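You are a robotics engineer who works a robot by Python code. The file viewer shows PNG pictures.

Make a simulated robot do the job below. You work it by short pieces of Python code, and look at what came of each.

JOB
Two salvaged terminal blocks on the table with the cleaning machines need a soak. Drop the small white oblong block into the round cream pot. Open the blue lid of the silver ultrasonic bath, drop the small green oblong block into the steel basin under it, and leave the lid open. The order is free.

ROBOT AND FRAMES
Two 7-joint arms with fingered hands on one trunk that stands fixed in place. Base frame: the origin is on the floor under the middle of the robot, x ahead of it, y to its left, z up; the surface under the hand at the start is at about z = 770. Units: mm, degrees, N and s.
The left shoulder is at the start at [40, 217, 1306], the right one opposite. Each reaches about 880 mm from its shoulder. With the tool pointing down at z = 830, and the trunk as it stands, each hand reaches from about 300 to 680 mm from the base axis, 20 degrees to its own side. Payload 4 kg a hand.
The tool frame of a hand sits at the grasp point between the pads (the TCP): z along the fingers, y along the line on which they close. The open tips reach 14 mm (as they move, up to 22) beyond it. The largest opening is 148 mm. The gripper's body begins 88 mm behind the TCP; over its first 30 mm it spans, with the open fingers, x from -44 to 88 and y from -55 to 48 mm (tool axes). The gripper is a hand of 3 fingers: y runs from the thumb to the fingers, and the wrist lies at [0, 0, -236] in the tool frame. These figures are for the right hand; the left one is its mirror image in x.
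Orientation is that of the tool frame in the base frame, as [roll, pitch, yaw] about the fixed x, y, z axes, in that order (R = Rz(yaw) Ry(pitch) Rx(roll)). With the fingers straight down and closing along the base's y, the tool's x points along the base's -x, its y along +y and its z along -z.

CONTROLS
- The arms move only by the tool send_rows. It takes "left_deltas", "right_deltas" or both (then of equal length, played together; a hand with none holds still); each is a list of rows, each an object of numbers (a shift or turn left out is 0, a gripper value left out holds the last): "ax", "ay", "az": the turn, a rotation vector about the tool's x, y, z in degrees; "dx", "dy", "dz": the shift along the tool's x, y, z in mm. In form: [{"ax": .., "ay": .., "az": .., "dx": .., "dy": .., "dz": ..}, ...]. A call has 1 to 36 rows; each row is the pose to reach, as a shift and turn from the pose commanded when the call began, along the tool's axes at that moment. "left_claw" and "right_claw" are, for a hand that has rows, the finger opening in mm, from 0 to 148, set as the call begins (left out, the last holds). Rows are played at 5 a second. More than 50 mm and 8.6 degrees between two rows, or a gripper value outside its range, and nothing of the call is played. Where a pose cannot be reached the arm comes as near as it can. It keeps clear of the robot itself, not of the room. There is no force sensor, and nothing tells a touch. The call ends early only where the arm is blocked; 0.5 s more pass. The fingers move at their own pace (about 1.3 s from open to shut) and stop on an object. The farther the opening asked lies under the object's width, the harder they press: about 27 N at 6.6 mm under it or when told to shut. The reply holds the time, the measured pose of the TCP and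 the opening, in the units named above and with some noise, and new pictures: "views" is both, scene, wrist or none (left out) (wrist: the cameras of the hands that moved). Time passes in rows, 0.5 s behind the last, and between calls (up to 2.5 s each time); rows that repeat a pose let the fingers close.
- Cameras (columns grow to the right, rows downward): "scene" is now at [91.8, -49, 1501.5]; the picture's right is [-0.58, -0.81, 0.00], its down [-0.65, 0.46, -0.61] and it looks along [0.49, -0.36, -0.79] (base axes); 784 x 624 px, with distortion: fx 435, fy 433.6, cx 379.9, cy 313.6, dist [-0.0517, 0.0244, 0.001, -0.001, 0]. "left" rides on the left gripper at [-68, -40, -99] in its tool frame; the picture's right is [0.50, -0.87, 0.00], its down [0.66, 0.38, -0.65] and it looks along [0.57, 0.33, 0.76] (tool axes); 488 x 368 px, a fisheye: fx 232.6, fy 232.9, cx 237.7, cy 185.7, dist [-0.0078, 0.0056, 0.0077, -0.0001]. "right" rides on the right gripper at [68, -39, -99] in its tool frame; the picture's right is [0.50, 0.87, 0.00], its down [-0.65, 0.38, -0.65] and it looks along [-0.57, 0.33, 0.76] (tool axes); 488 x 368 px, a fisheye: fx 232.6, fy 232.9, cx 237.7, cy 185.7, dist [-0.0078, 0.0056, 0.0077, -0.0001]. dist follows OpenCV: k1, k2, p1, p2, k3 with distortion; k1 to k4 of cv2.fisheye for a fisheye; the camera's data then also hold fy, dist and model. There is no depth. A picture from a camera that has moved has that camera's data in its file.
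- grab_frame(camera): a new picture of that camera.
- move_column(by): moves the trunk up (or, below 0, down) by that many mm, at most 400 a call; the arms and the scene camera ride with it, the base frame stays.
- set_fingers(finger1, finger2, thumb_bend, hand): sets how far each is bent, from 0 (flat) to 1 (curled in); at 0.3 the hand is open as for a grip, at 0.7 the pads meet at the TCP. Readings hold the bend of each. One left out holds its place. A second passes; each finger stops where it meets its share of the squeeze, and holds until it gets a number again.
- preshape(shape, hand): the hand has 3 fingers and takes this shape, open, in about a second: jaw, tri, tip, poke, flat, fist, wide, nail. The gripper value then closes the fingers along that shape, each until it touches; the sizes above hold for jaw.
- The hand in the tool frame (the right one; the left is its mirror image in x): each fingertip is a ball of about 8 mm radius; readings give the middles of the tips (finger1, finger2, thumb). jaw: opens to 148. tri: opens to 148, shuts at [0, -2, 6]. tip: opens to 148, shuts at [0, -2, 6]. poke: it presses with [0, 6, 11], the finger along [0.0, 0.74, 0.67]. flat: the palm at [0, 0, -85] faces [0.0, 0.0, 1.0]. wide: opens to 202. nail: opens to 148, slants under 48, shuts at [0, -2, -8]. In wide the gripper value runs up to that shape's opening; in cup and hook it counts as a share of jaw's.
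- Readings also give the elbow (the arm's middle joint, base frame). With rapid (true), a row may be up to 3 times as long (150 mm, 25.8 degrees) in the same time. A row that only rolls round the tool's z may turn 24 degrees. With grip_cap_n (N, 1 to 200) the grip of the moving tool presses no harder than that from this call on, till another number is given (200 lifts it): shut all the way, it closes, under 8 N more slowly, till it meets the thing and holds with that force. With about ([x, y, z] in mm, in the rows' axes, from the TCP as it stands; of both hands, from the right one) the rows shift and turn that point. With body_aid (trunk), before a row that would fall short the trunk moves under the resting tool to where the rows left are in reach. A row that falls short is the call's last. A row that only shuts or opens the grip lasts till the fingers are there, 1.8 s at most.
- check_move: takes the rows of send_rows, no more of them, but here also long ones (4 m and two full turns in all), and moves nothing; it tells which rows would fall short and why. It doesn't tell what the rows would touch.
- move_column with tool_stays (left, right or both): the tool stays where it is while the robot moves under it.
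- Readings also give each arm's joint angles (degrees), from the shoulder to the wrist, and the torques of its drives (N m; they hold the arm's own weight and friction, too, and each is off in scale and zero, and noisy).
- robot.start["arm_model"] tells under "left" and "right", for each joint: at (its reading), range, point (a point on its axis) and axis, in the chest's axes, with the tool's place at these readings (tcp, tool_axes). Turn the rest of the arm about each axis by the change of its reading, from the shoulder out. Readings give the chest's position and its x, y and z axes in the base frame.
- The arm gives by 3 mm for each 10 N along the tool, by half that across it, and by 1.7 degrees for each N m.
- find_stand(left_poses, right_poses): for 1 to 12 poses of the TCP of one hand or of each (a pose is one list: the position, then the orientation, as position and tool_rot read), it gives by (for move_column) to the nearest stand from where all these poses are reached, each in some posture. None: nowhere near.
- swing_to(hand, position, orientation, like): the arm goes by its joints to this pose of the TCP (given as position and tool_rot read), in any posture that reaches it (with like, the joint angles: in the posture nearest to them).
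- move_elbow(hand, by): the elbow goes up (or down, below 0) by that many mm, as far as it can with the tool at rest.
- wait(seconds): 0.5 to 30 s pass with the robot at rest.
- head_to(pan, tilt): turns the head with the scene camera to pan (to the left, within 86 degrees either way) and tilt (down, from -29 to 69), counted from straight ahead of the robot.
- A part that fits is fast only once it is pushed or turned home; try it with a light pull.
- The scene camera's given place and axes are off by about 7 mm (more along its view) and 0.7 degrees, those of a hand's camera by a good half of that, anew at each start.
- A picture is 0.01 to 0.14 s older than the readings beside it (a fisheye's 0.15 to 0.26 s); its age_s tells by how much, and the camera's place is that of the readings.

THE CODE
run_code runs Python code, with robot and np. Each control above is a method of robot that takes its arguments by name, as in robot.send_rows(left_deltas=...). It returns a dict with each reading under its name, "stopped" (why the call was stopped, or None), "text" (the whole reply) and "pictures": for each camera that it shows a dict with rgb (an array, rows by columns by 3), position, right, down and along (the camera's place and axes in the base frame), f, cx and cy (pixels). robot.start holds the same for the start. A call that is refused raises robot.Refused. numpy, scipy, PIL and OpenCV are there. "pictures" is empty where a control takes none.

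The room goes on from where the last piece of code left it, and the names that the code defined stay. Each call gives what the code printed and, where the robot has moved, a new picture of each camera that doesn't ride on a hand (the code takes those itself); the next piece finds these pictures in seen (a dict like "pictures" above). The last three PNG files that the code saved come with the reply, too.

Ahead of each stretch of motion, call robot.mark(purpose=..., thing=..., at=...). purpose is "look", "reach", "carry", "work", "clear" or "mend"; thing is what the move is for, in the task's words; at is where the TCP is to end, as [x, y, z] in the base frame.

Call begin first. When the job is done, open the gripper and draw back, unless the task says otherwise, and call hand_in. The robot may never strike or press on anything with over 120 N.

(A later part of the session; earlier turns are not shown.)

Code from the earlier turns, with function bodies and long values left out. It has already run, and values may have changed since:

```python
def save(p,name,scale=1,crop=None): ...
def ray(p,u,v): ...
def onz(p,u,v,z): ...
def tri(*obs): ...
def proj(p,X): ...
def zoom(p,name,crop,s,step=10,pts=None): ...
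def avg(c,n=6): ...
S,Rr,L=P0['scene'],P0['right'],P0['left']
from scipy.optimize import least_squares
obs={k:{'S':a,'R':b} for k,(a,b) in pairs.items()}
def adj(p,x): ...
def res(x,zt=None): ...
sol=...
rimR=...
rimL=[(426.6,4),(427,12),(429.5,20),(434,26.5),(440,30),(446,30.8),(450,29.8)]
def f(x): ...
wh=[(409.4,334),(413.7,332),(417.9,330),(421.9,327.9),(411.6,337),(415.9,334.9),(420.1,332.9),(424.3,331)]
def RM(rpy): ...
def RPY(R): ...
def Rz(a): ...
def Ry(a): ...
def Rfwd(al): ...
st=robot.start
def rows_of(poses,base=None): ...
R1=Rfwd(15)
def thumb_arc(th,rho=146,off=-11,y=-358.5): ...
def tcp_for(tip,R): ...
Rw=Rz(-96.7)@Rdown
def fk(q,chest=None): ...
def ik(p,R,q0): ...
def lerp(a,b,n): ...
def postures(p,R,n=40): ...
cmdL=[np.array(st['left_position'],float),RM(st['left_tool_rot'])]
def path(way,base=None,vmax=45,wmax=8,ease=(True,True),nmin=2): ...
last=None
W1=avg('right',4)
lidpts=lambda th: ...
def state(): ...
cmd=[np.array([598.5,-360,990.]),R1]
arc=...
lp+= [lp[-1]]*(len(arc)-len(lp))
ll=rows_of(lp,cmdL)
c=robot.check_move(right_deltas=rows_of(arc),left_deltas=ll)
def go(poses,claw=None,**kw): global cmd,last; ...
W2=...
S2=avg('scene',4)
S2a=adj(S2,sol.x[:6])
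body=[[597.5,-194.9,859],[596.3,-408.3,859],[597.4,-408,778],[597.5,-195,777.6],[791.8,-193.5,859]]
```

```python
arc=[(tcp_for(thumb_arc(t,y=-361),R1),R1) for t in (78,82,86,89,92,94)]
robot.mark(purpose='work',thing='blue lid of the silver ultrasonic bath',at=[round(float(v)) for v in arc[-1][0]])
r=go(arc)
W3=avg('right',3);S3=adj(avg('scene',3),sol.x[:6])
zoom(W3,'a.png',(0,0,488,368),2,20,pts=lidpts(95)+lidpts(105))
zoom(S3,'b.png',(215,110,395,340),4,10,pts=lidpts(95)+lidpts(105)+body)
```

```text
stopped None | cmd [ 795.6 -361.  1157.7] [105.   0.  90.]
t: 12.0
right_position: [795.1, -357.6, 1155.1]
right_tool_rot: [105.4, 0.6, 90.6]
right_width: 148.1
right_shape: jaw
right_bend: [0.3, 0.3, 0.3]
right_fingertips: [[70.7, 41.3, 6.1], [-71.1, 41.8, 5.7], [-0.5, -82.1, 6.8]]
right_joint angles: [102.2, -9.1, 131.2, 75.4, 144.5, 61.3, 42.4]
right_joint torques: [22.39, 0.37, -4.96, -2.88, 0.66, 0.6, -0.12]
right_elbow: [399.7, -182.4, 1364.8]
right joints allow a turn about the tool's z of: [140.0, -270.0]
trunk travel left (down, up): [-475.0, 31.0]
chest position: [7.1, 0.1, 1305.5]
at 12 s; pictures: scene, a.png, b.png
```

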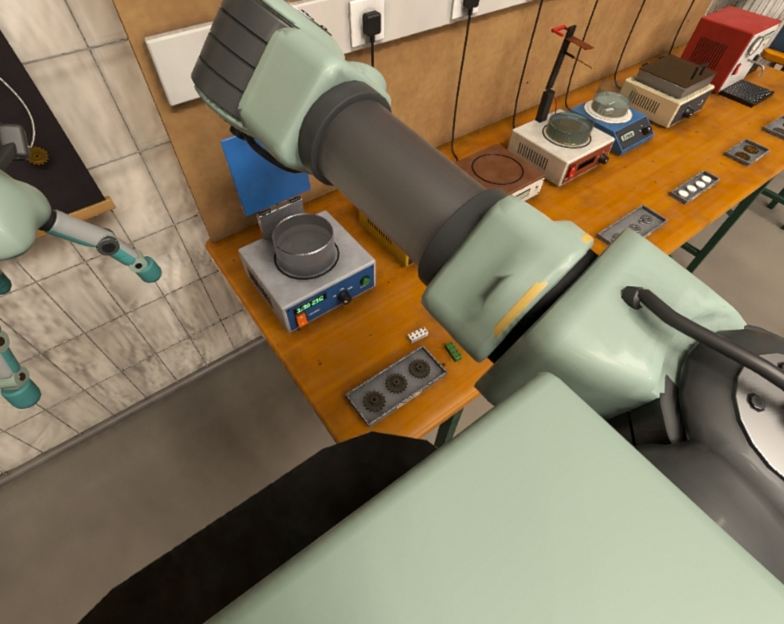

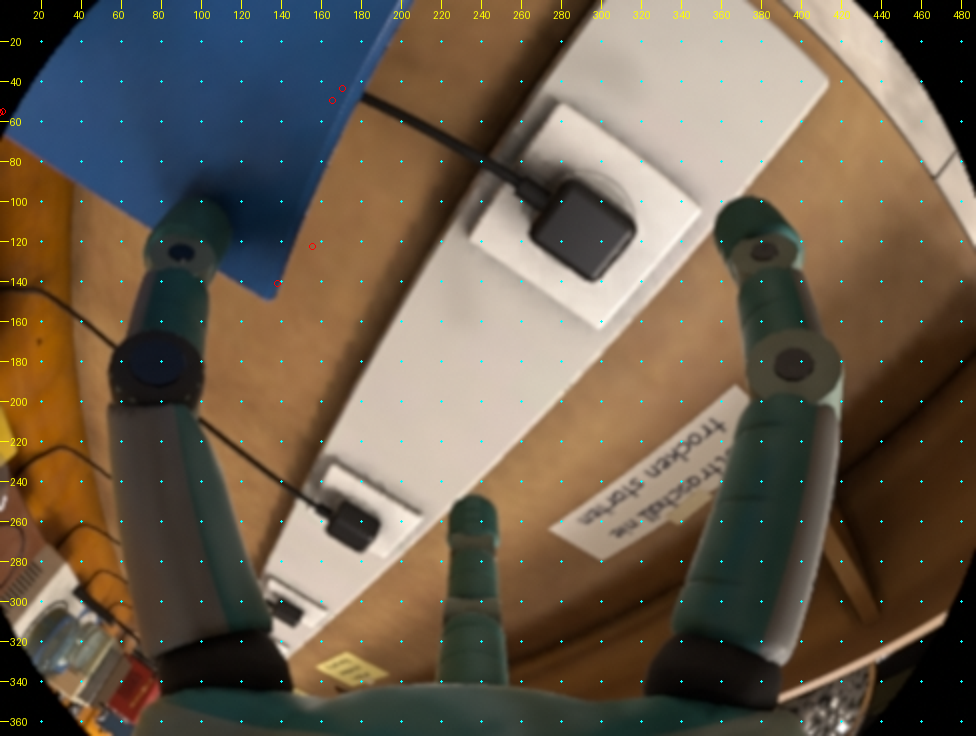

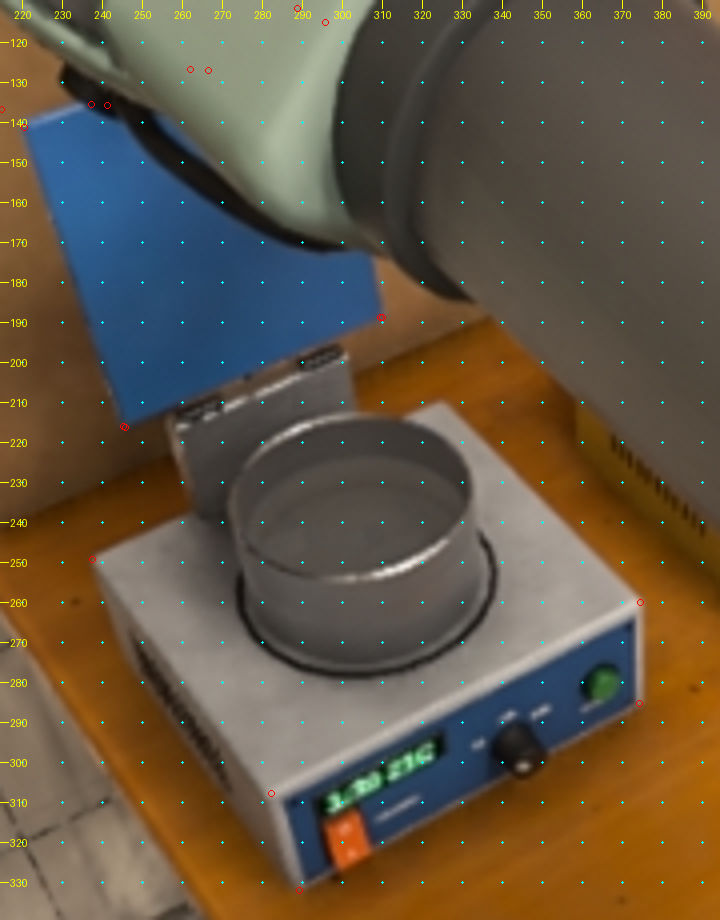

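```python
way1=[([690,-368,1112],Rfwd(33))]
way2=[([530,-392,965],Rz(-4)@Rfwd(70)),([441,-402.5,825],Rw)]
leg=path(way1,ease=(True,False));leg2=path(way2,base=leg[-1],ease=(False,True))
c=robot.check_move(right_deltas=rows_of(leg+leg2+[([441,-402.5,775],Rw)]));print(c['text'],len(leg),len(leg2))
if 'every row' in c['text']:
    robot.mark(purpose='clear',thing='blue lid of the silver ultrasonic bath',at=[690,-368,1112])
    r=go(leg)
    robot.mark(purpose='reach',thing='small white oblong block',at=[441,-402,825])
    r=robot.preshape(shape='nail',hand='right');print(r['text'])
    W4=avg('right',2);zoom(W4,'a.png',(0,0,488,368),2,20,pts=lidpts(95))
```

```text
every row is in reach
right fingertips at the last pose, as now bent (base frame): [[489.0, -339.0, 770.0], [473.0, -480.0, 771.0], [359.0, -396.0, 770.0]] 3 9
stopped None | cmd [ 690. -368. 1112.] [123.   0.  90.]
t: 13.2
right_position: [688.2, -367.5, 1111.0]
right_tool_rot: [123.1, 0.3, 90.2]
right_width: 148.1
right_shape: jaw
right_bend: [0.3, 0.3, 0.3]
right_fingertips: [[70.7, 41.3, 6.1], [-71.1, 41.8, 5.7], [0.2, -81.9, 6.2]]
right_joint angles: [109.1, -12.0, 131.7, 97.4, 125.1, 67.6, 43.8]
right_joint torques: [20.89, 0.46, -5.26, -2.11, 0.46, 0.49, -0.05]
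right_elbow: [388.3, -163.0, 1405.2]
right joints allow a turn about the tool's z of: [140.0, -300.0]
trunk travel left (down, up): [-475.0, 31.0]
chest position: [6.9, 0.9, 1306.3]
t: 14.1
left_position: [442.6, 51.2, 1200.4]
left_tool_rot: [180.0, -0.2, -179.8]
left_width: 148.0
left_shape: jaw
left_bend: [0.3, 0.3, 0.3]
left_fingertips: [[-71.2, 40.4, 5.5], [71.1, 41.3, 6.6], [0.3, -82.2, 5.8]]
left_joint angles: [111.1, 21.6, -93.7, 104.1, -104.9, 108.4, -42.9]
left_joint torques: [15.96, 0.58, 5.69, -2.23, -0.05, 0.06, 0.05]
left_elbow: [364.8, 324.1, 1431.6]
right_position: [688.4, -367.7, 1110.9]
right_tool_rot: [123.0, 0.4, 90.2]
right_width: 148.1
right_shape: nail
right_bend: [0.3, 0.3, 0.3]
right_fingertips: [[70.7, 41.3, 6.1], [-71.1, 41.8, 5.7], [0.2, -81.9, 6.2]]
right_joint angles: [109.1, -12.0, 131.7, 97.4, 124.9, 67.5, 43.9]
right_joint torques: [20.86, 0.23, -5.56, -2.1, 0.59, 0.53, -0.08]
right_elbow: [389.4, -161.7, 1408.4]
trunk travel left (down, up): [-475.0, 31.0]
chest position: [7.2, 1.0, 1306.3]
chest axes: [[1.0, 0.0, -0.0051], [0.0, 1.0, 0.0002], [0.0051, -0.0002, 1.0]]
head pan, tilt: [-35.7, 52.3]
at 14 s; pictures: scene, a.png
```

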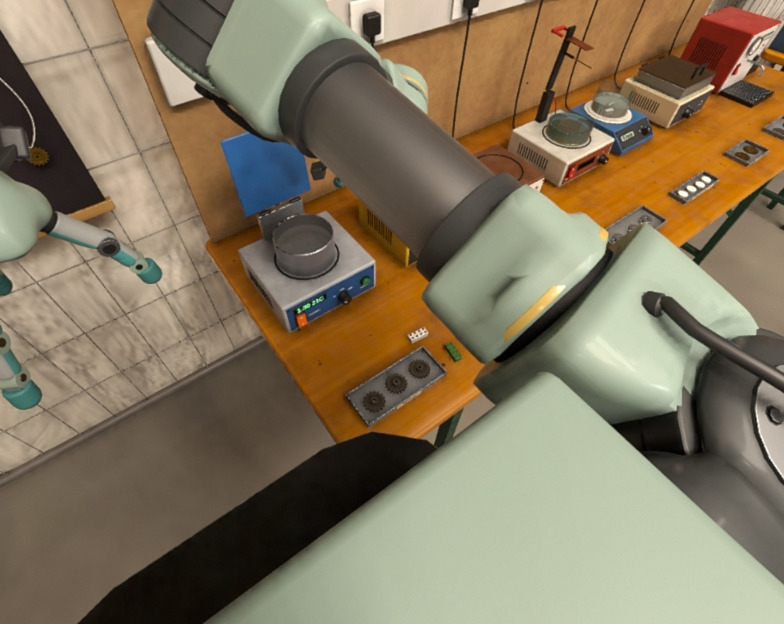

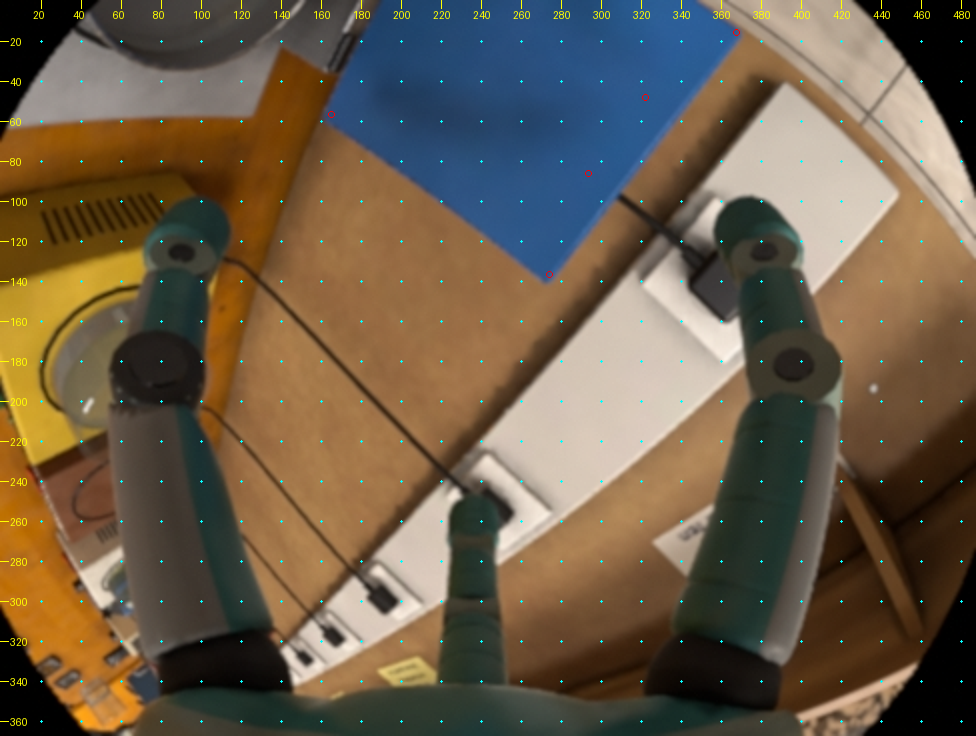

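```python
leg2=path(way2)
r=go(leg2,claw=30)
W5=avg('right',4)
def box(c,yaw,l,w,z):
    return [np.array([c[0],c[1],z])+Rz(yaw)@[a*l/2,b*w/2,0] for a in(-1,1) for b in (-1,1)]
zoom(W5,'a.png',(0,0,488,368),2,20,pts=box((441,-402.5),83.3,40,16.5,783)+box((368.7,-434),8.4,40,15,781)+[[412.3,-390.8,782]])
```

```text
stopped None | cmd [ 441.  -402.5  825. ] [180.    0.   83.3]
t: 16.6
right_position: [439.8, -407.1, 828.4]
right_tool_rot: [-179.8, 0.3, 83.7]
right_width: 28.8
right_shape: nail
right_bend: [0.7, 0.7, 0.54]
right_fingertips: [[16.9, 8.8, -8.4], [-15.3, 8.1, -9.3], [0.1, -23.8, -9.2]]
right_joint angles: [84.9, -6.9, 129.9, 91.4, 82.4, 57.9, 81.6]
right_joint torques: [18.98, 0.12, -4.91, 0.76, 0.03, -0.02, -0.09]
right_elbow: [400.8, -197.6, 1248.9]
right joints allow a turn about the tool's z of: [90.0, -260.0]
trunk travel left (down, up): [-475.0, 31.0]
chest position: [5.8, -0.4, 1300.6]
at 17 s; pictures: scene, a.png
```

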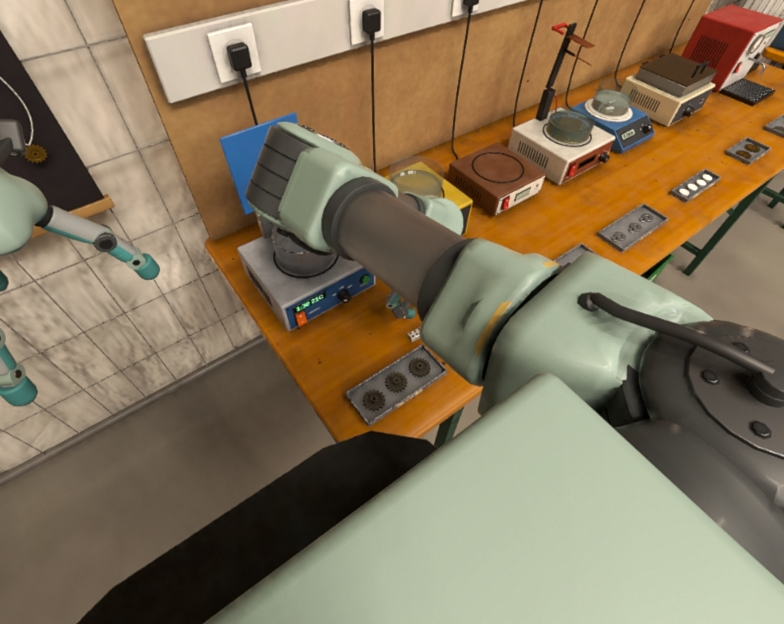

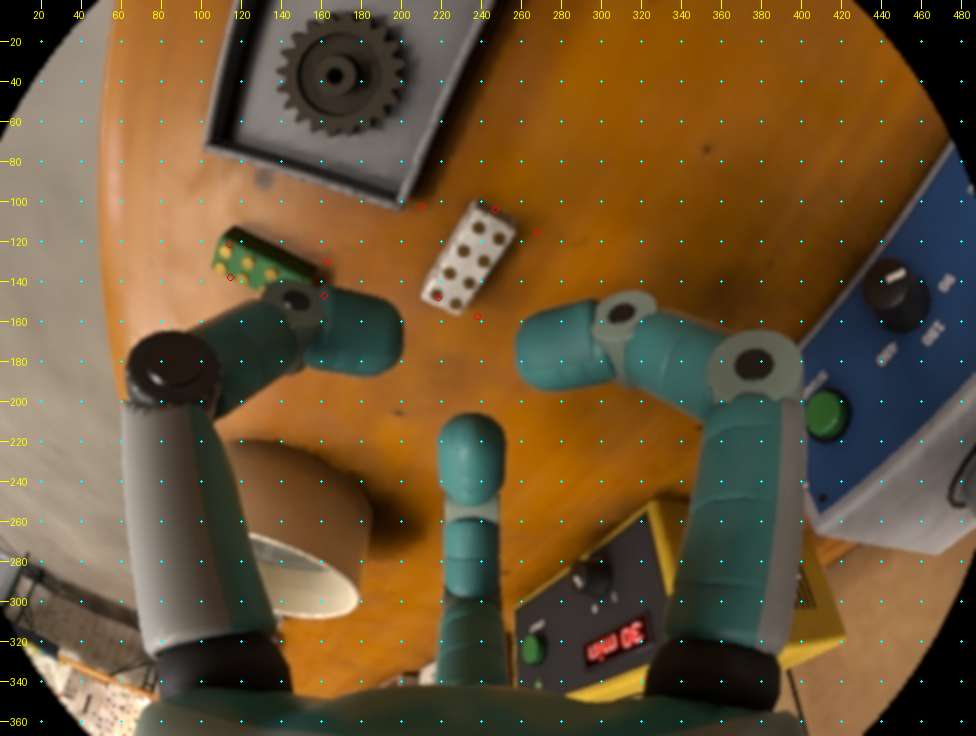

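```python
CAMOFF=None
def toolpose(p):
    Rc=np.array([p['right'],p['down'],p['along']]).T
    R=Rc@RC_T.T; return np.array(p['position'])-R@CAMOFF,R
R_start=RM(st['right_tool_rot']);RC_T=R_start.T@np.array([Rr['right'],Rr['down'],Rr['along']]).T;CAMOFF=R_start.T@(Rr['position']-np.array(st['right_position']))
print(CAMOFF,RC_T.T.round(3))
W6=avg('right',4);tp,tR=toolpose(W6);print(tp,RPY(tR),toolpose(W5)[0])
tips=[tp+tR@np.array(t) for t in last['right_fingertips']]
print(robot.check_move(right_deltas=[{'dx':0}])['text'],np.round(tips,1))
zoom(W6,'a.png',(90,60,340,260),4,10,pts=box((441,-402.5),83.3,40,16.5,783)+box((368.7,-434),8.4,40,15,781)+[[412.3,-390.8,782]]+tips)
```

```text
[ 68.97355538 -39.82648875 -99.44943163] [[ 0.498  0.867  0.   ]
 [-0.656  0.377 -0.654]
 [-0.567  0.325  0.756]]
[ 439.55436147 -406.53734713  828.70597575] [-179.82758745    0.31171017   83.69526002] [ 439.55436147 -406.53734713  828.70597575]
every row is in reach
right fingertips at the last pose, as now bent (base frame): [[451.0, -390.0, 835.0], [448.0, -421.0, 835.0], [417.0, -402.0, 835.0]] [[ 450.2 -390.7  837. ]
 [ 446.  -422.6  838.1]
 [ 415.9 -403.8  838. ]]
at 17 s; pictures: scene, a.png
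```

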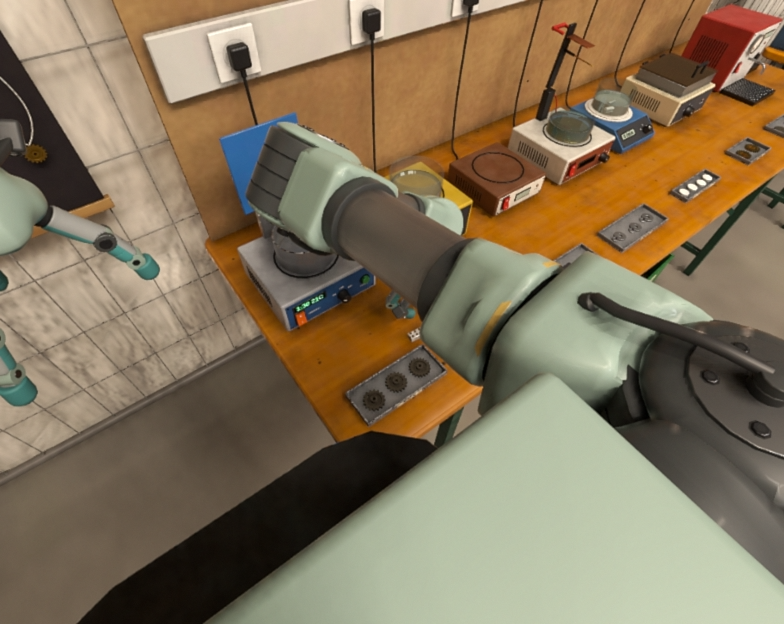

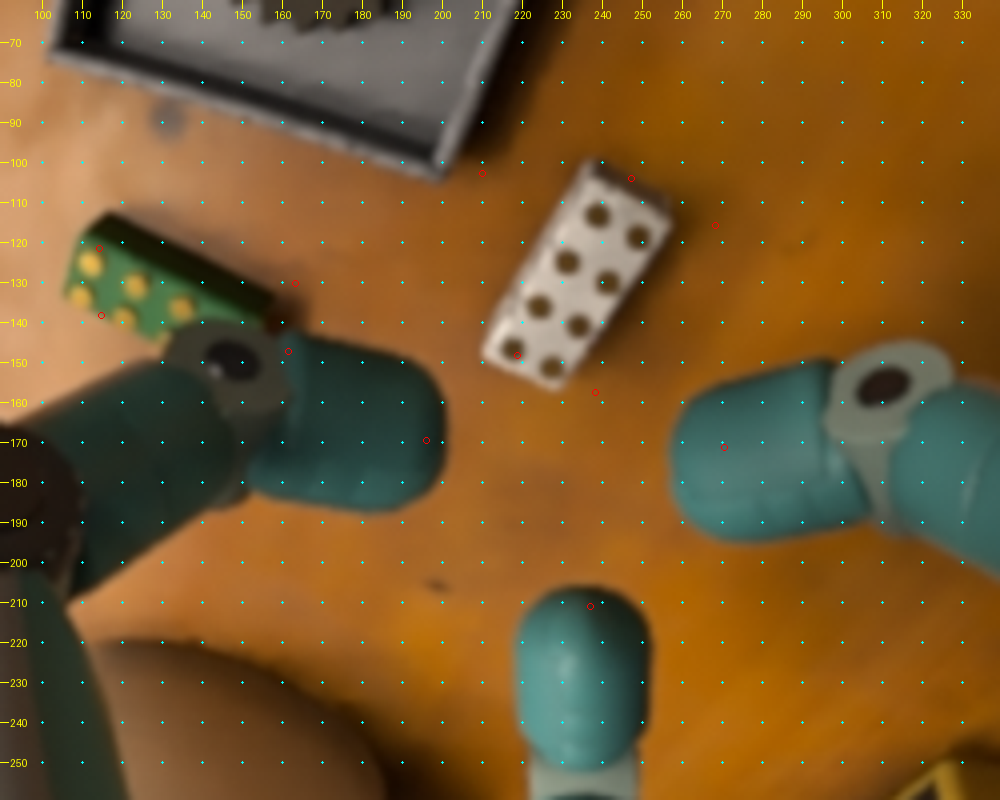

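```python
def adjT(p,m,e=np.zeros(6)):
    tp,tR=toolpose(p)
    return adj(p,np.r_[tR@m[:3]+e[:3],tR@m[3:]+e[3:]])
obs2={k:dict(v) for k,v in obs.items() if k not in('white','green')}
for k,uv in {'lid FR':(157,132),'handle R top':(243,94),'handle L top':(289,27),'handle R foot':(203,67.5),'lid BR':(223,94),'body FR top':(61,130)}.items(): obs2[k]['W1']=uv
obs2['tBR']['W6']=(199.5,104.5);obs2['tFR']['W6']=(101.5,74);obs2['g1']['W6']=(166.8,37.2);obs2['spot']['W6']=(131.3,88.7);obs2['spot2']['W6']=(198.5,205.7);obs2['spot3']['W6']=(352.7,73.7)
obs2['green btn']['W6']=(413,206.5)
whW=[(249,118.6),(241.4,130),(234.1,140.9),(227.3,151.3),(238.8,113.4),(231.3,124.9),(224.2,136.1),(217.6,146.7)]
for i in range(8): obs2['wh%d'%i]={'S':wh[i],'W6':whW[i]}
pics={'S':S,'R':Rr,'L':L,'W1':W1,'W6':W6}
def BA(obs2,pics):
    names=list(obs2);ws=[k for k in pics if k not in 'SL']
    def cams(x):
        cs={'S':adj(S,x[:6]),'L':adj(L,x[6:12])}
        for i,k in enumerate(ws): cs[k]=adjT(pics[k],x[12:18],x[18+6*i:24+6*i])
        return cs
    n0=18+6*len(ws)
    X0=np.array([tri(*[(pics[c],*uv) for c,uv in obs2[n].items()])[0] for n in names])
    def res(x):
        cs=cams(x);X=x[n0:].reshape(-1,3);r=[]
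        for c in cs:
            idx=[i for i,n in enumerate(names) if c in obs2[n]]
            r+=list(((proj(cs[c],X[idx])-np.array([obs2[names[i]][c] for i in idx]))/(0.5 if c in 'SRL' else 1.0)).ravel())
        for i,s in enumerate([1,.55,.55]): r+=list(x[6*i:6*i+3]/(5*s))+list(x[6*i+3:6*i+6]/(.5*s))
        for i in range(len(ws)): r+=list(x[18+6*i:21+6*i]/.6)+list(x[21+6*i:24+6*i]/.15)
        g=lambda n:X[names.index(n)]
        r+=[(g('spot')[2]-g('spot2')[2])/.5,(g('spot')[2]-g('spot3')[2])/.5,(g('spot')[2]-770)/3]
        for a,b in [('lid FL','lid FR'),('lid BL','lid BR'),('lid FL','lid BL'),('body FL top','body FR top'),('tBR','tFL'),('tFR','tBL'),('tBR','tBL'),('g1','g3')]: r.append((g(a)[2]-g(b)[2])/1.)
        for i in range(1,8): r.append((g('wh0')[2]-g('wh%d'%i)[2])/.3)
        return np.array(r)
    s=least_squares(res,np.r_[np.zeros(n0),X0.ravel()],loss='soft_l1')
    print(s.cost,s.x[:n0].reshape(-1,6).round(2))
    return s,cams(s.x),dict(zip(names,s.x[n0:].reshape(-1,3)))
s2,cs2,X2=BA(obs2,pics)
for n in X2: print(n,X2[n].round(1))
Wc=np.mean([X2['wh%d'%i] for i in range(8)],0);print(Wc)
Wd=np.mean([X2['wh%d'%i]-X2['wh%d'%(i+3)] for i in (0,4)],0);print(np.degrees(np.arctan2(Wd[1],Wd[0])))
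C6=adjT(W6,s2.x[12:18]);print(proj(C6,tips))
print([onz(cs2['W6'],*u,Wc[2]).round(1) for u in [(235.5,104),(257.5,115),(229,157.5),(209.5,148)]])
```

```text
17.894386851148518 [[-1.124e+01  7.900e-01  5.130e+00  2.300e-01  4.100e-01 -5.400e-01]
 [-1.950e+00 -1.670e+00  2.950e+00 -2.700e-01  2.600e-01  2.100e-01]
 [ 6.400e-01  9.400e-01  1.680e+00  8.000e-02  2.400e-01  4.000e-02]
 [-4.000e-02  9.000e-02 -8.000e-02 -2.000e-02  1.000e-02  2.000e-02]
 [ 2.000e-02 -1.800e-01 -2.100e-01  0.000e+00  5.000e-02  1.000e-02]
 [ 1.700e-01  1.500e-01  8.000e-02  3.000e-02 -5.000e-02 -2.000e-02]]
lid FL [ 608.6 -228.   932.5]
lid FR [ 609.7 -374.9  932.4]
lid BR [ 765.4 -375.1  932.9]
lid BL [ 765.6 -228.6  932.7]
handle L top [ 629.  -276.1  967.1]
handle R top [ 628.9 -327.6  967.1]
handle L foot [ 630.  -276.8  934.7]
handle R foot [ 628.9 -326.4  935.5]
body FL top [ 591.4 -195.1  860.6]
body FR top [ 589.9 -408.2  860.6]
body FR bot [ 590.9 -407.8  780.6]
body FL bot [ 590.9 -195.2  780.4]
hinge R [ 773.7 -337.   932.6]
green btn [ 585.3 -378.9  821.3]
g1 [ 373.  -356.7  782.3]
g2 [ 374.  -301.3  781.9]
g3 [ 368.4 -246.2  782.4]
spot [ 355.  -401.7  771.2]
tBR [ 406.9 -391.3  783.2]
tFR [ 334.6 -391.8  783.1]
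tBL [ 407.3 -210.2  783.1]
tFL [ 334.2 -209.5  783.2]
spot2 [ 437.6 -493.9  771.3]
spot3 [ 495.  -327.3  771.2]
wh0 [ 440.9 -388.   784.9]
wh1 [ 439.7 -397.9  784.9]
wh2 [ 438.5 -407.8  784.9]
wh3 [ 437.5 -417.6  784.9]
wh4 [ 433.1 -387.2  784.9]
wh5 [ 431.9 -397.1  784.9]
wh6 [ 430.7 -406.9  784.9]
wh7 [ 429.4 -416.8  784.9]
[ 435.20235522 -402.4172269   784.90108937]
83.28933478060168
[[268.60476875 174.59869941]
 [235.04511545 214.35979066]
 [193.36087466 173.05947081]]
[array([ 428.5, -382.1,  784.9]), array([ 444.7, -383.4,  784.9]), array([ 440.5, -422.1,  784.9]), array([ 424.6, -420. ,  784.9])]
at 17 s; pictures: none, as the robot has not moved
```

```python
Rw2=Rz(1.5)@Rw
tgt=np.array([442.6,-404.0,784.])
cmd=[np.array([440.2,-405.5,827.]),cmd[1]]
robot.mark(purpose='reach',thing='small white oblong block',at=[443,-404,770])
r=go([(cmd[0]+(tgt-cmd[0])*f,Rw2 if f>.3 else Rz(.6)@Rw) for f in (.2,.5,.8,1.)],claw=42)
W7=avg('right',3);C7=adjT(W7,s2.x[12:18]);tp,tR=toolpose(W7);tips=[tp+tR@np.array(t) for t in last['right_fingertips']];print(tp,np.round(tips,1))
zoom(C7,'a.png',(110,60,360,260),4,10,pts=box(Wc,83.3,39,16.3,784.9)+[X2['tBR']]+tips+[[t[0],t[1],778] for t in tips])
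```

```text
stopped None | cmd [ 442.6 -404.   784. ] [180.    0.   84.8]
t: 18.0
right_position: [442.2, -403.5, 782.9]
right_tool_rot: [-179.6, 0.2, 85.1]
right_width: 40.2
right_shape: nail
right_bend: [0.63, 0.63, 0.51]
right_fingertips: [[25.2, 13.3, -7.2], [-24.7, 14.3, -7.7], [0.7, -29.6, -8.3]]
right_joint angles: [77.1, -7.4, 127.0, 84.0, 85.6, 59.2, 84.0]
right_joint torques: [18.72, 1.92, -5.62, 0.78, -0.08, 0.01, -0.01]
right_elbow: [393.3, -193.0, 1202.1]
right joints allow a turn about the tool's z of: [80.0, -260.0]
trunk travel left (down, up): [-471.0, 35.0]
chest position: [5.7, -0.4, 1300.7]
[ 443.382937   -403.89972388  783.81130872] [[ 458.7 -379.8  790.8]
 [ 455.7 -429.7  791.5]
 [ 414.  -400.7  792.3]]
at 18 s; pictures: scene, a.png
```

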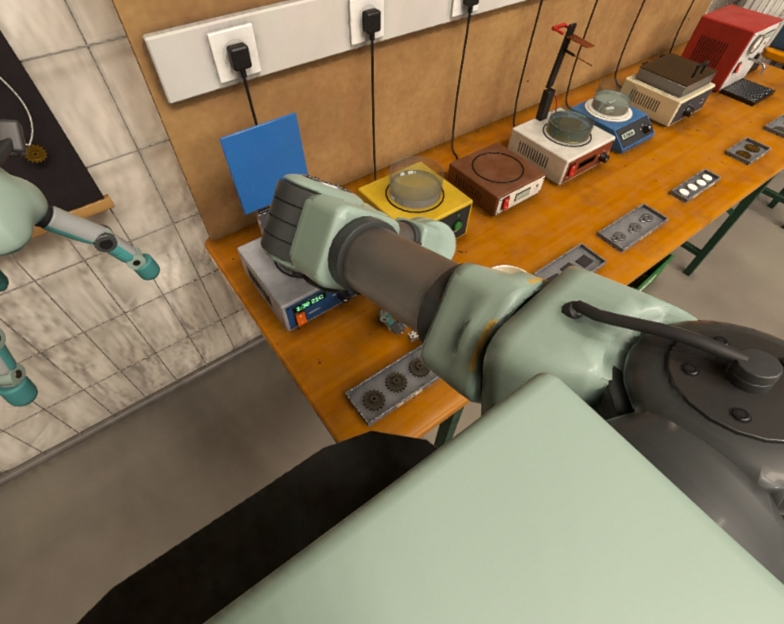

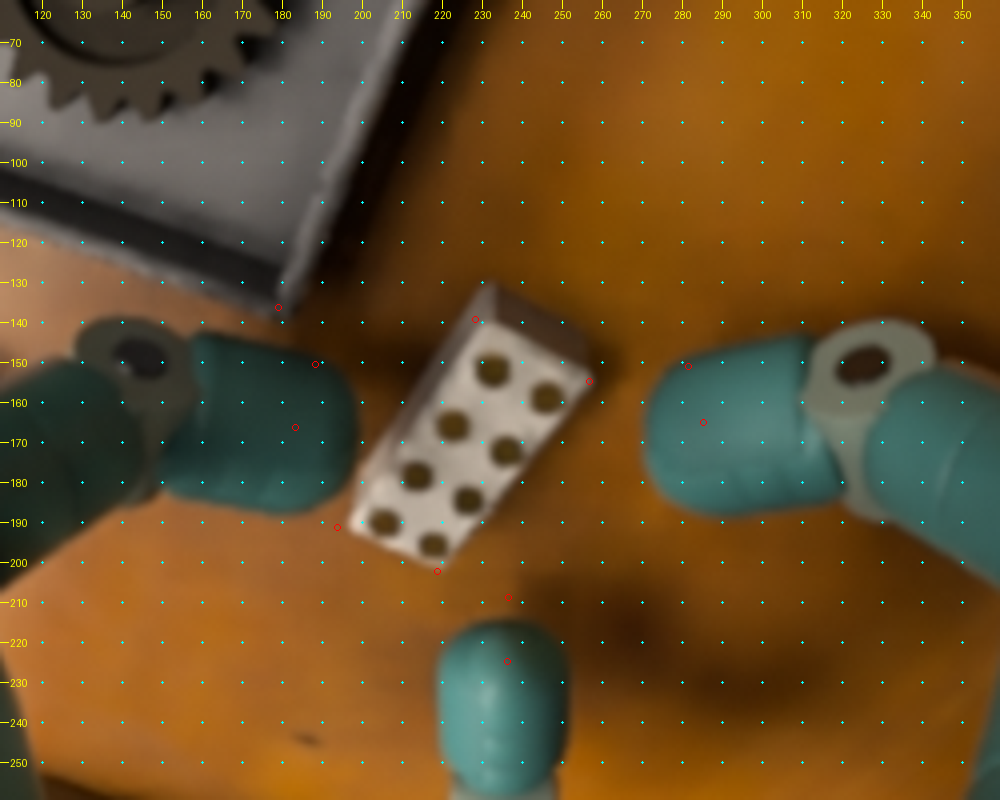

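```python
a=onz(C7,230.5,139,784.9);o,d=ray(C7,232.3,129.5);t=(a[:2]-o[:2])@d[:2]/(d[:2]@d[:2]);print('foot',a,o+t*d)
p0=cmd[0].copy();p1=p0+[0,-0.3,-12.5]
r=go([(p0+(p1-p0)*f,Rw2) for f in (.45,.85,1.)])
robot.mark(purpose='reach',thing='small white oblong block',at=[round(float(v)) for v in p1])
r=go([(p1,Rw2)],claw=0,grip_cap_n=9)
W8=avg('right',2);C8=adjT(W8,s2.x[12:18]);tp,tR=toolpose(W8);tips=[tp+tR@np.array(t) for t in last['right_fingertips']];print(tp,np.round(tips,1))
zoom(C8,'a.png',(110,60,360,260),4,10,pts=box(Wc,83.3,39,16.3,784.9)+[X2['tBR']]+tips)
```

```text
foot [ 430.13970556 -381.46871827  784.9       ] [ 430.68286786 -381.25593741  774.8083944 ]
stopped None | cmd [ 442.6 -404.3  771.5] [180.    0.   84.8]
t: 18.9
right_position: [443.0, -403.5, 771.3]
right_tool_rot: [-179.7, 0.3, 85.3]
right_width: 40.2
right_shape: nail
right_bend: [0.63, 0.63, 0.51]
right_fingertips: [[25.2, 13.3, -7.2], [-24.7, 14.3, -7.7], [0.7, -29.6, -8.3]]
right_joint angles: [75.2, -7.0, 126.9, 81.8, 86.2, 58.7, 85.2]
right_joint torques: [18.02, 1.68, -4.75, 0.37, 0.02, 0.1, -0.13]
right_elbow: [387.9, -196.3, 1192.9]
right joints allow a turn about the tool's z of: [80.0, -260.0]
trunk travel left (down, up): [-471.0, 35.0]
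chest position: [5.6, -0.4, 1300.7]
stopped None | cmd [ 442.6 -404.3  771.5] [180.    0.   84.8]
t: 20.3
right_position: [443.2, -403.3, 771.3]
right_tool_rot: [-179.7, 0.4, 85.1]
right_width: 20.7
right_shape: nail
right_bend: [0.72, 0.7, 0.56]
right_fingertips: [[11.7, 8.4, -7.4], [-15.5, 9.1, -8.9], [-0.4, -21.0, -8.3]]
right_joint angles: [75.3, -7.0, 126.9, 81.8, 86.3, 58.7, 85.2]
right_joint torques: [18.47, 1.48, -5.01, 0.8, -0.09, 0.08, -0.07]
right_elbow: [387.9, -196.3, 1192.9]
right joints allow a turn about the tool's z of: [80.0, -260.0]
trunk travel left (down, up): [-471.0, 35.0]
chest position: [5.7, -0.3, 1300.7]
[ 442.37753917 -402.9877652   769.87412797] [[ 451.8 -392.   777.1]
 [ 450.2 -419.2  778.8]
 [ 421.5 -401.6  778.3]]
at 20 s; pictures: scene, a.png
```

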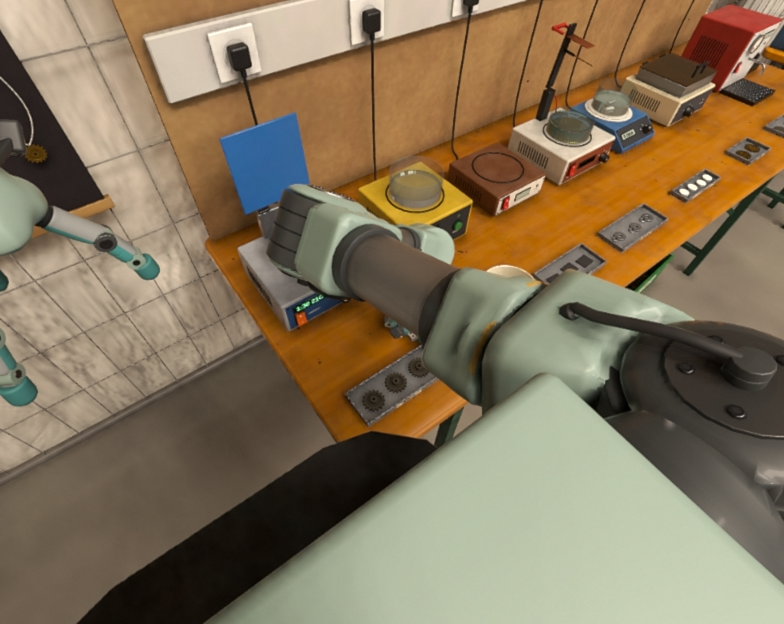

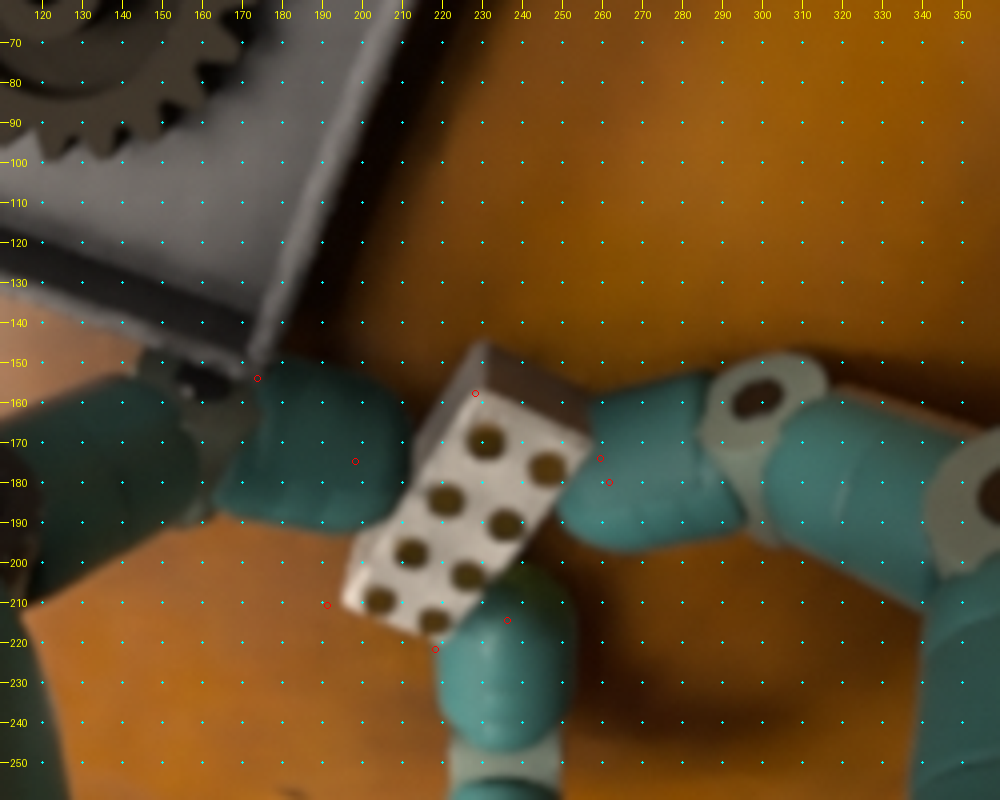

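```python
def circ(data,x0):
    def f(x): return [np.linalg.norm(onz(p,*uv,x[2])[:2]-x[:2])-x[3] for p,pts in data for uv in pts]
    s=least_squares(f,x0);print(s.x.round(1),np.round(s.fun,1));return s.x
pot=circ([(cs2['R'],rimR),(cs2['L'],rimL),(cs2['W6'],[(130,268),(150,272.5),(168,283),(177.5,297),(170,306.5),(155,307.5)])],[392,-601,830,59])
def inplane(p,uv,xt):
    tp,tR=toolpose(W8);o,d=ray(p,*uv);o=tR.T@(o-tp);d=tR.T@d;return (o+d*(xt-o[0])/d[0]).round(1)
print('thumb joint (closed)',inplane(C8,(160,155),8))
zoom(C8,'a.png',(0,0,488,368),2,20)
Rp=Rz(50)@Rw2
pp=np.r_[pot[:2],0]+6*Rp[:,1]
up=[(p1+[0,0,6],Rw2),(p1+[0,0,16],Rw2)]
leg=up+path([([438,-420,835],Rz(7)@Rw2),([418,-515,872],Rz(28)@Rw2),(pp+[0,5,862],Rz(47)@Rw2),(pp+[0,0,834],Rp)],base=up[-1],vmax=38,ease=(True,True))
c=robot.check_move(right_deltas=rows_of(leg));print(c['text'],len(leg))
if 'every row' in c['text']:
    robot.mark(purpose='carry',thing='small white oblong block',at=[round(float(v)) for v in leg[-1][0]])
    r=go(leg)
    W9=avg('right',2);C9=adjT(W9,s2.x[12:18])
    zoom(C9,'b.png',(0,0,488,368),2,20,pts=[[pot[0]+pot[3]*np.cos(a),pot[1]+pot[3]*np.sin(a),pot[2]] for a in np.arange(0,6.28,.3)])
```

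```text
[ 391.1 -602.   830.    59.4] [-1.6  0.4  0.8 -0.9 -0.2  1.1  1.   1.   0.5 -0.6 -0.6 -0.1 -3.6 -1.6
 -0.1  0.5 -0.3  0.5  1.8 -1.6  4.4  1.7 -3.   0.1  0.3]
thumb joint (closed) [  8.  -41.9 -16.9]
every row is in reach
right fingertips at the last pose, as now bent (base frame): [[394.0, -583.0, 843.0], [415.0, -602.0, 843.0], [382.0, -612.0, 843.0]] 11
stopped None | cmd [ 395.3 -597.8  834. ] [180.    0.  134.8]
t: 24.0
right_position: [397.2, -596.9, 833.5]
right_tool_rot: [-179.3, -0.1, 135.3]
right_width: 17.0
right_shape: nail
right_bend: [0.74, 0.74, 0.57]
right_fingertips: [[8.9, 8.6, -10.1], [-9.1, 7.3, -10.8], [-0.2, -19.8, -9.1]]
right_joint angles: [81.7, 20.4, 127.8, 69.7, 67.6, 63.5, 26.6]
right_joint torques: [17.17, 1.94, -5.55, -0.33, -0.2, 0.14, -0.05]
right_elbow: [368.5, -365.5, 1229.5]
right joints allow a turn about the tool's z of: [150.0, -210.0]
trunk travel left (down, up): [-471.0, 35.0]
chest position: [6.8, -1.7, 1296.1]
at 24 s; pictures: scene, a.png, b.png
```

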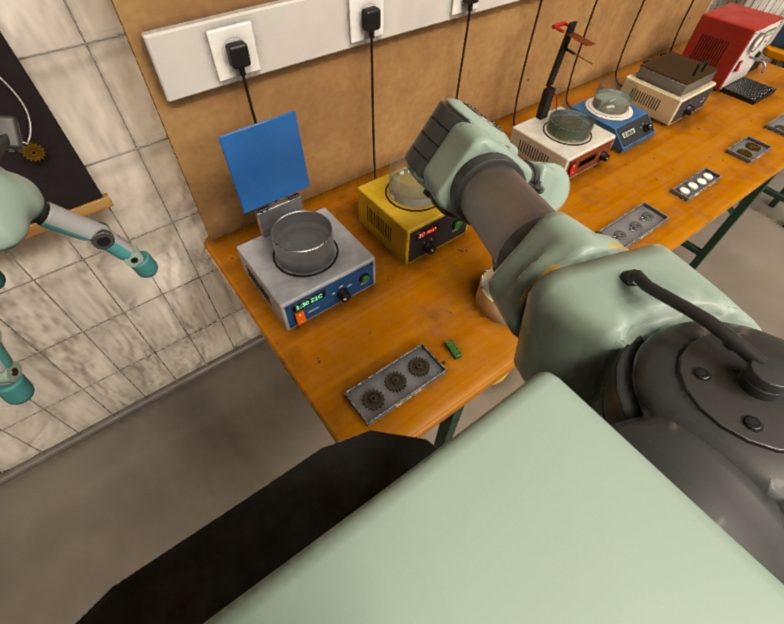

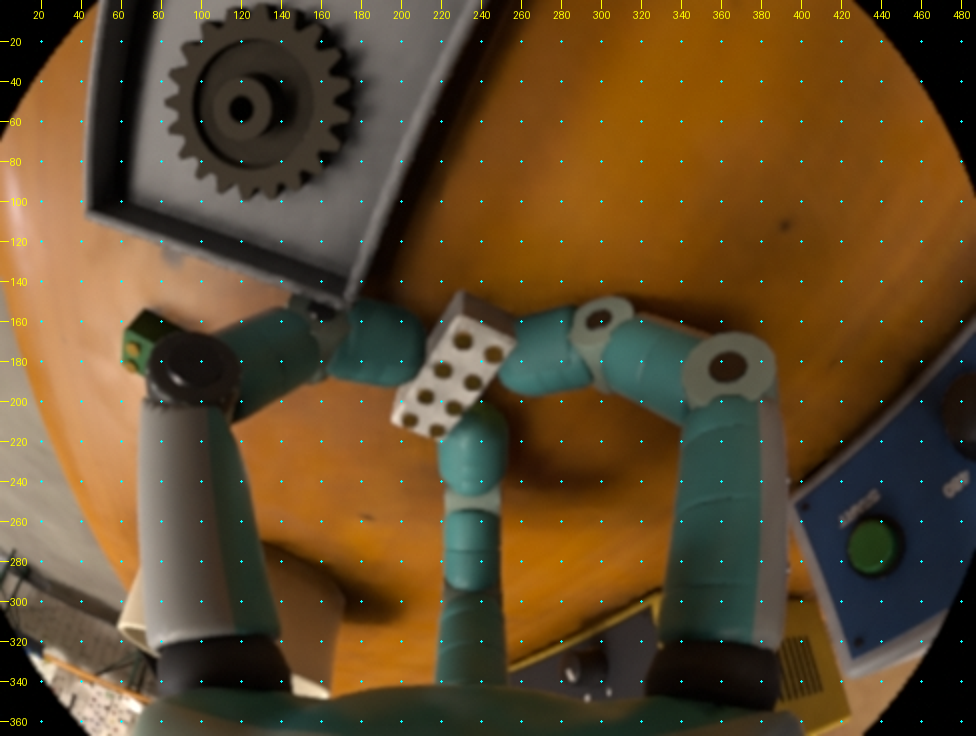

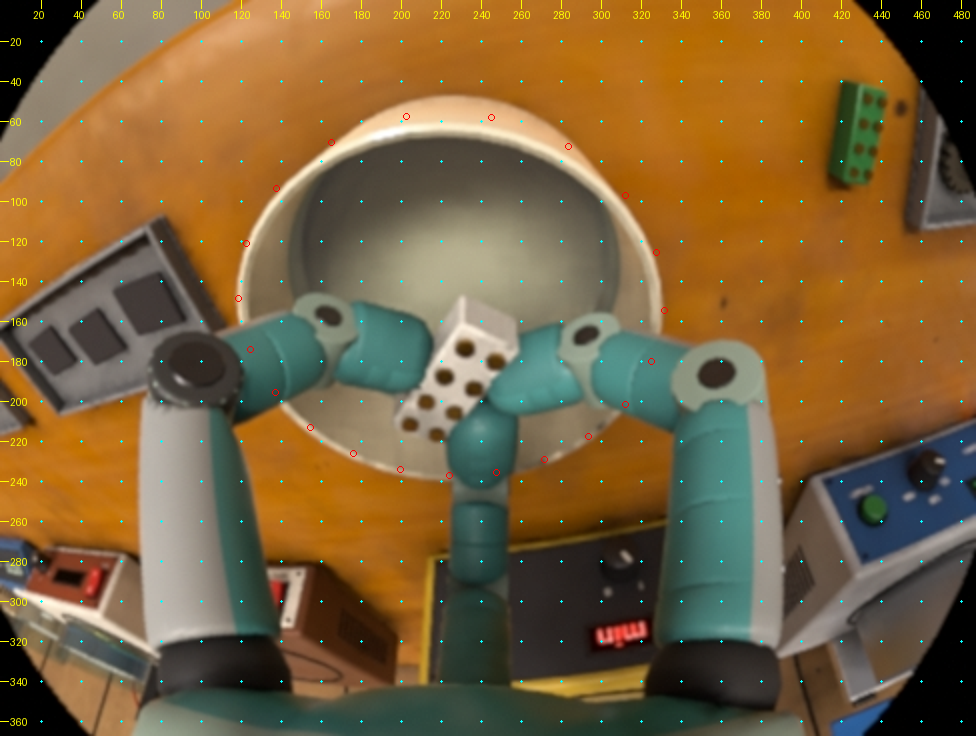

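```python
robot.mark(purpose='clear',thing='small white oblong block',at=[round(float(v)) for v in cmd[0]])
r=go([(cmd[0],cmd[1])]*2,claw=42)
W10=avg('right',2);C10=adjT(W10,s2.x[12:18])
zoom(C10,'a.png',(0,0,488,368),2,20)
zoom(C10,'b.png',(390,20,488,130),9,10,pts=box((363.3,-434.2),8.4,40,15,783))
zoom(cs2['W6'],'c.png',(90,100,180,160),10,10,pts=box((363.3,-434.2),8.4,40,15,783))
```

```text
stopped None | cmd [ 395.3 -597.8  834. ] [180.    0.  134.8]
t: 26.2
right_position: [395.9, -597.2, 833.4]
right_tool_rot: [-179.3, -0.1, 135.3]
right_width: 40.8
right_shape: nail
right_bend: [0.63, 0.63, 0.51]
right_fingertips: [[24.8, 14.4, -7.6], [-23.8, 13.5, -7.6], [0.5, -29.4, -7.7]]
right_joint angles: [81.8, 20.3, 127.8, 69.8, 67.6, 63.6, 26.5]
right_joint torques: [17.72, 1.8, -5.07, -0.22, -0.05, 0.02, -0.08]
right_elbow: [365.9, -366.3, 1232.2]
right joints allow a turn about the tool's z of: [150.0, -210.0]
trunk travel left (down, up): [-471.0, 35.0]
chest position: [6.9, -1.8, 1296.1]
at 26 s; pictures: scene, a.png, b.png, c.png
```

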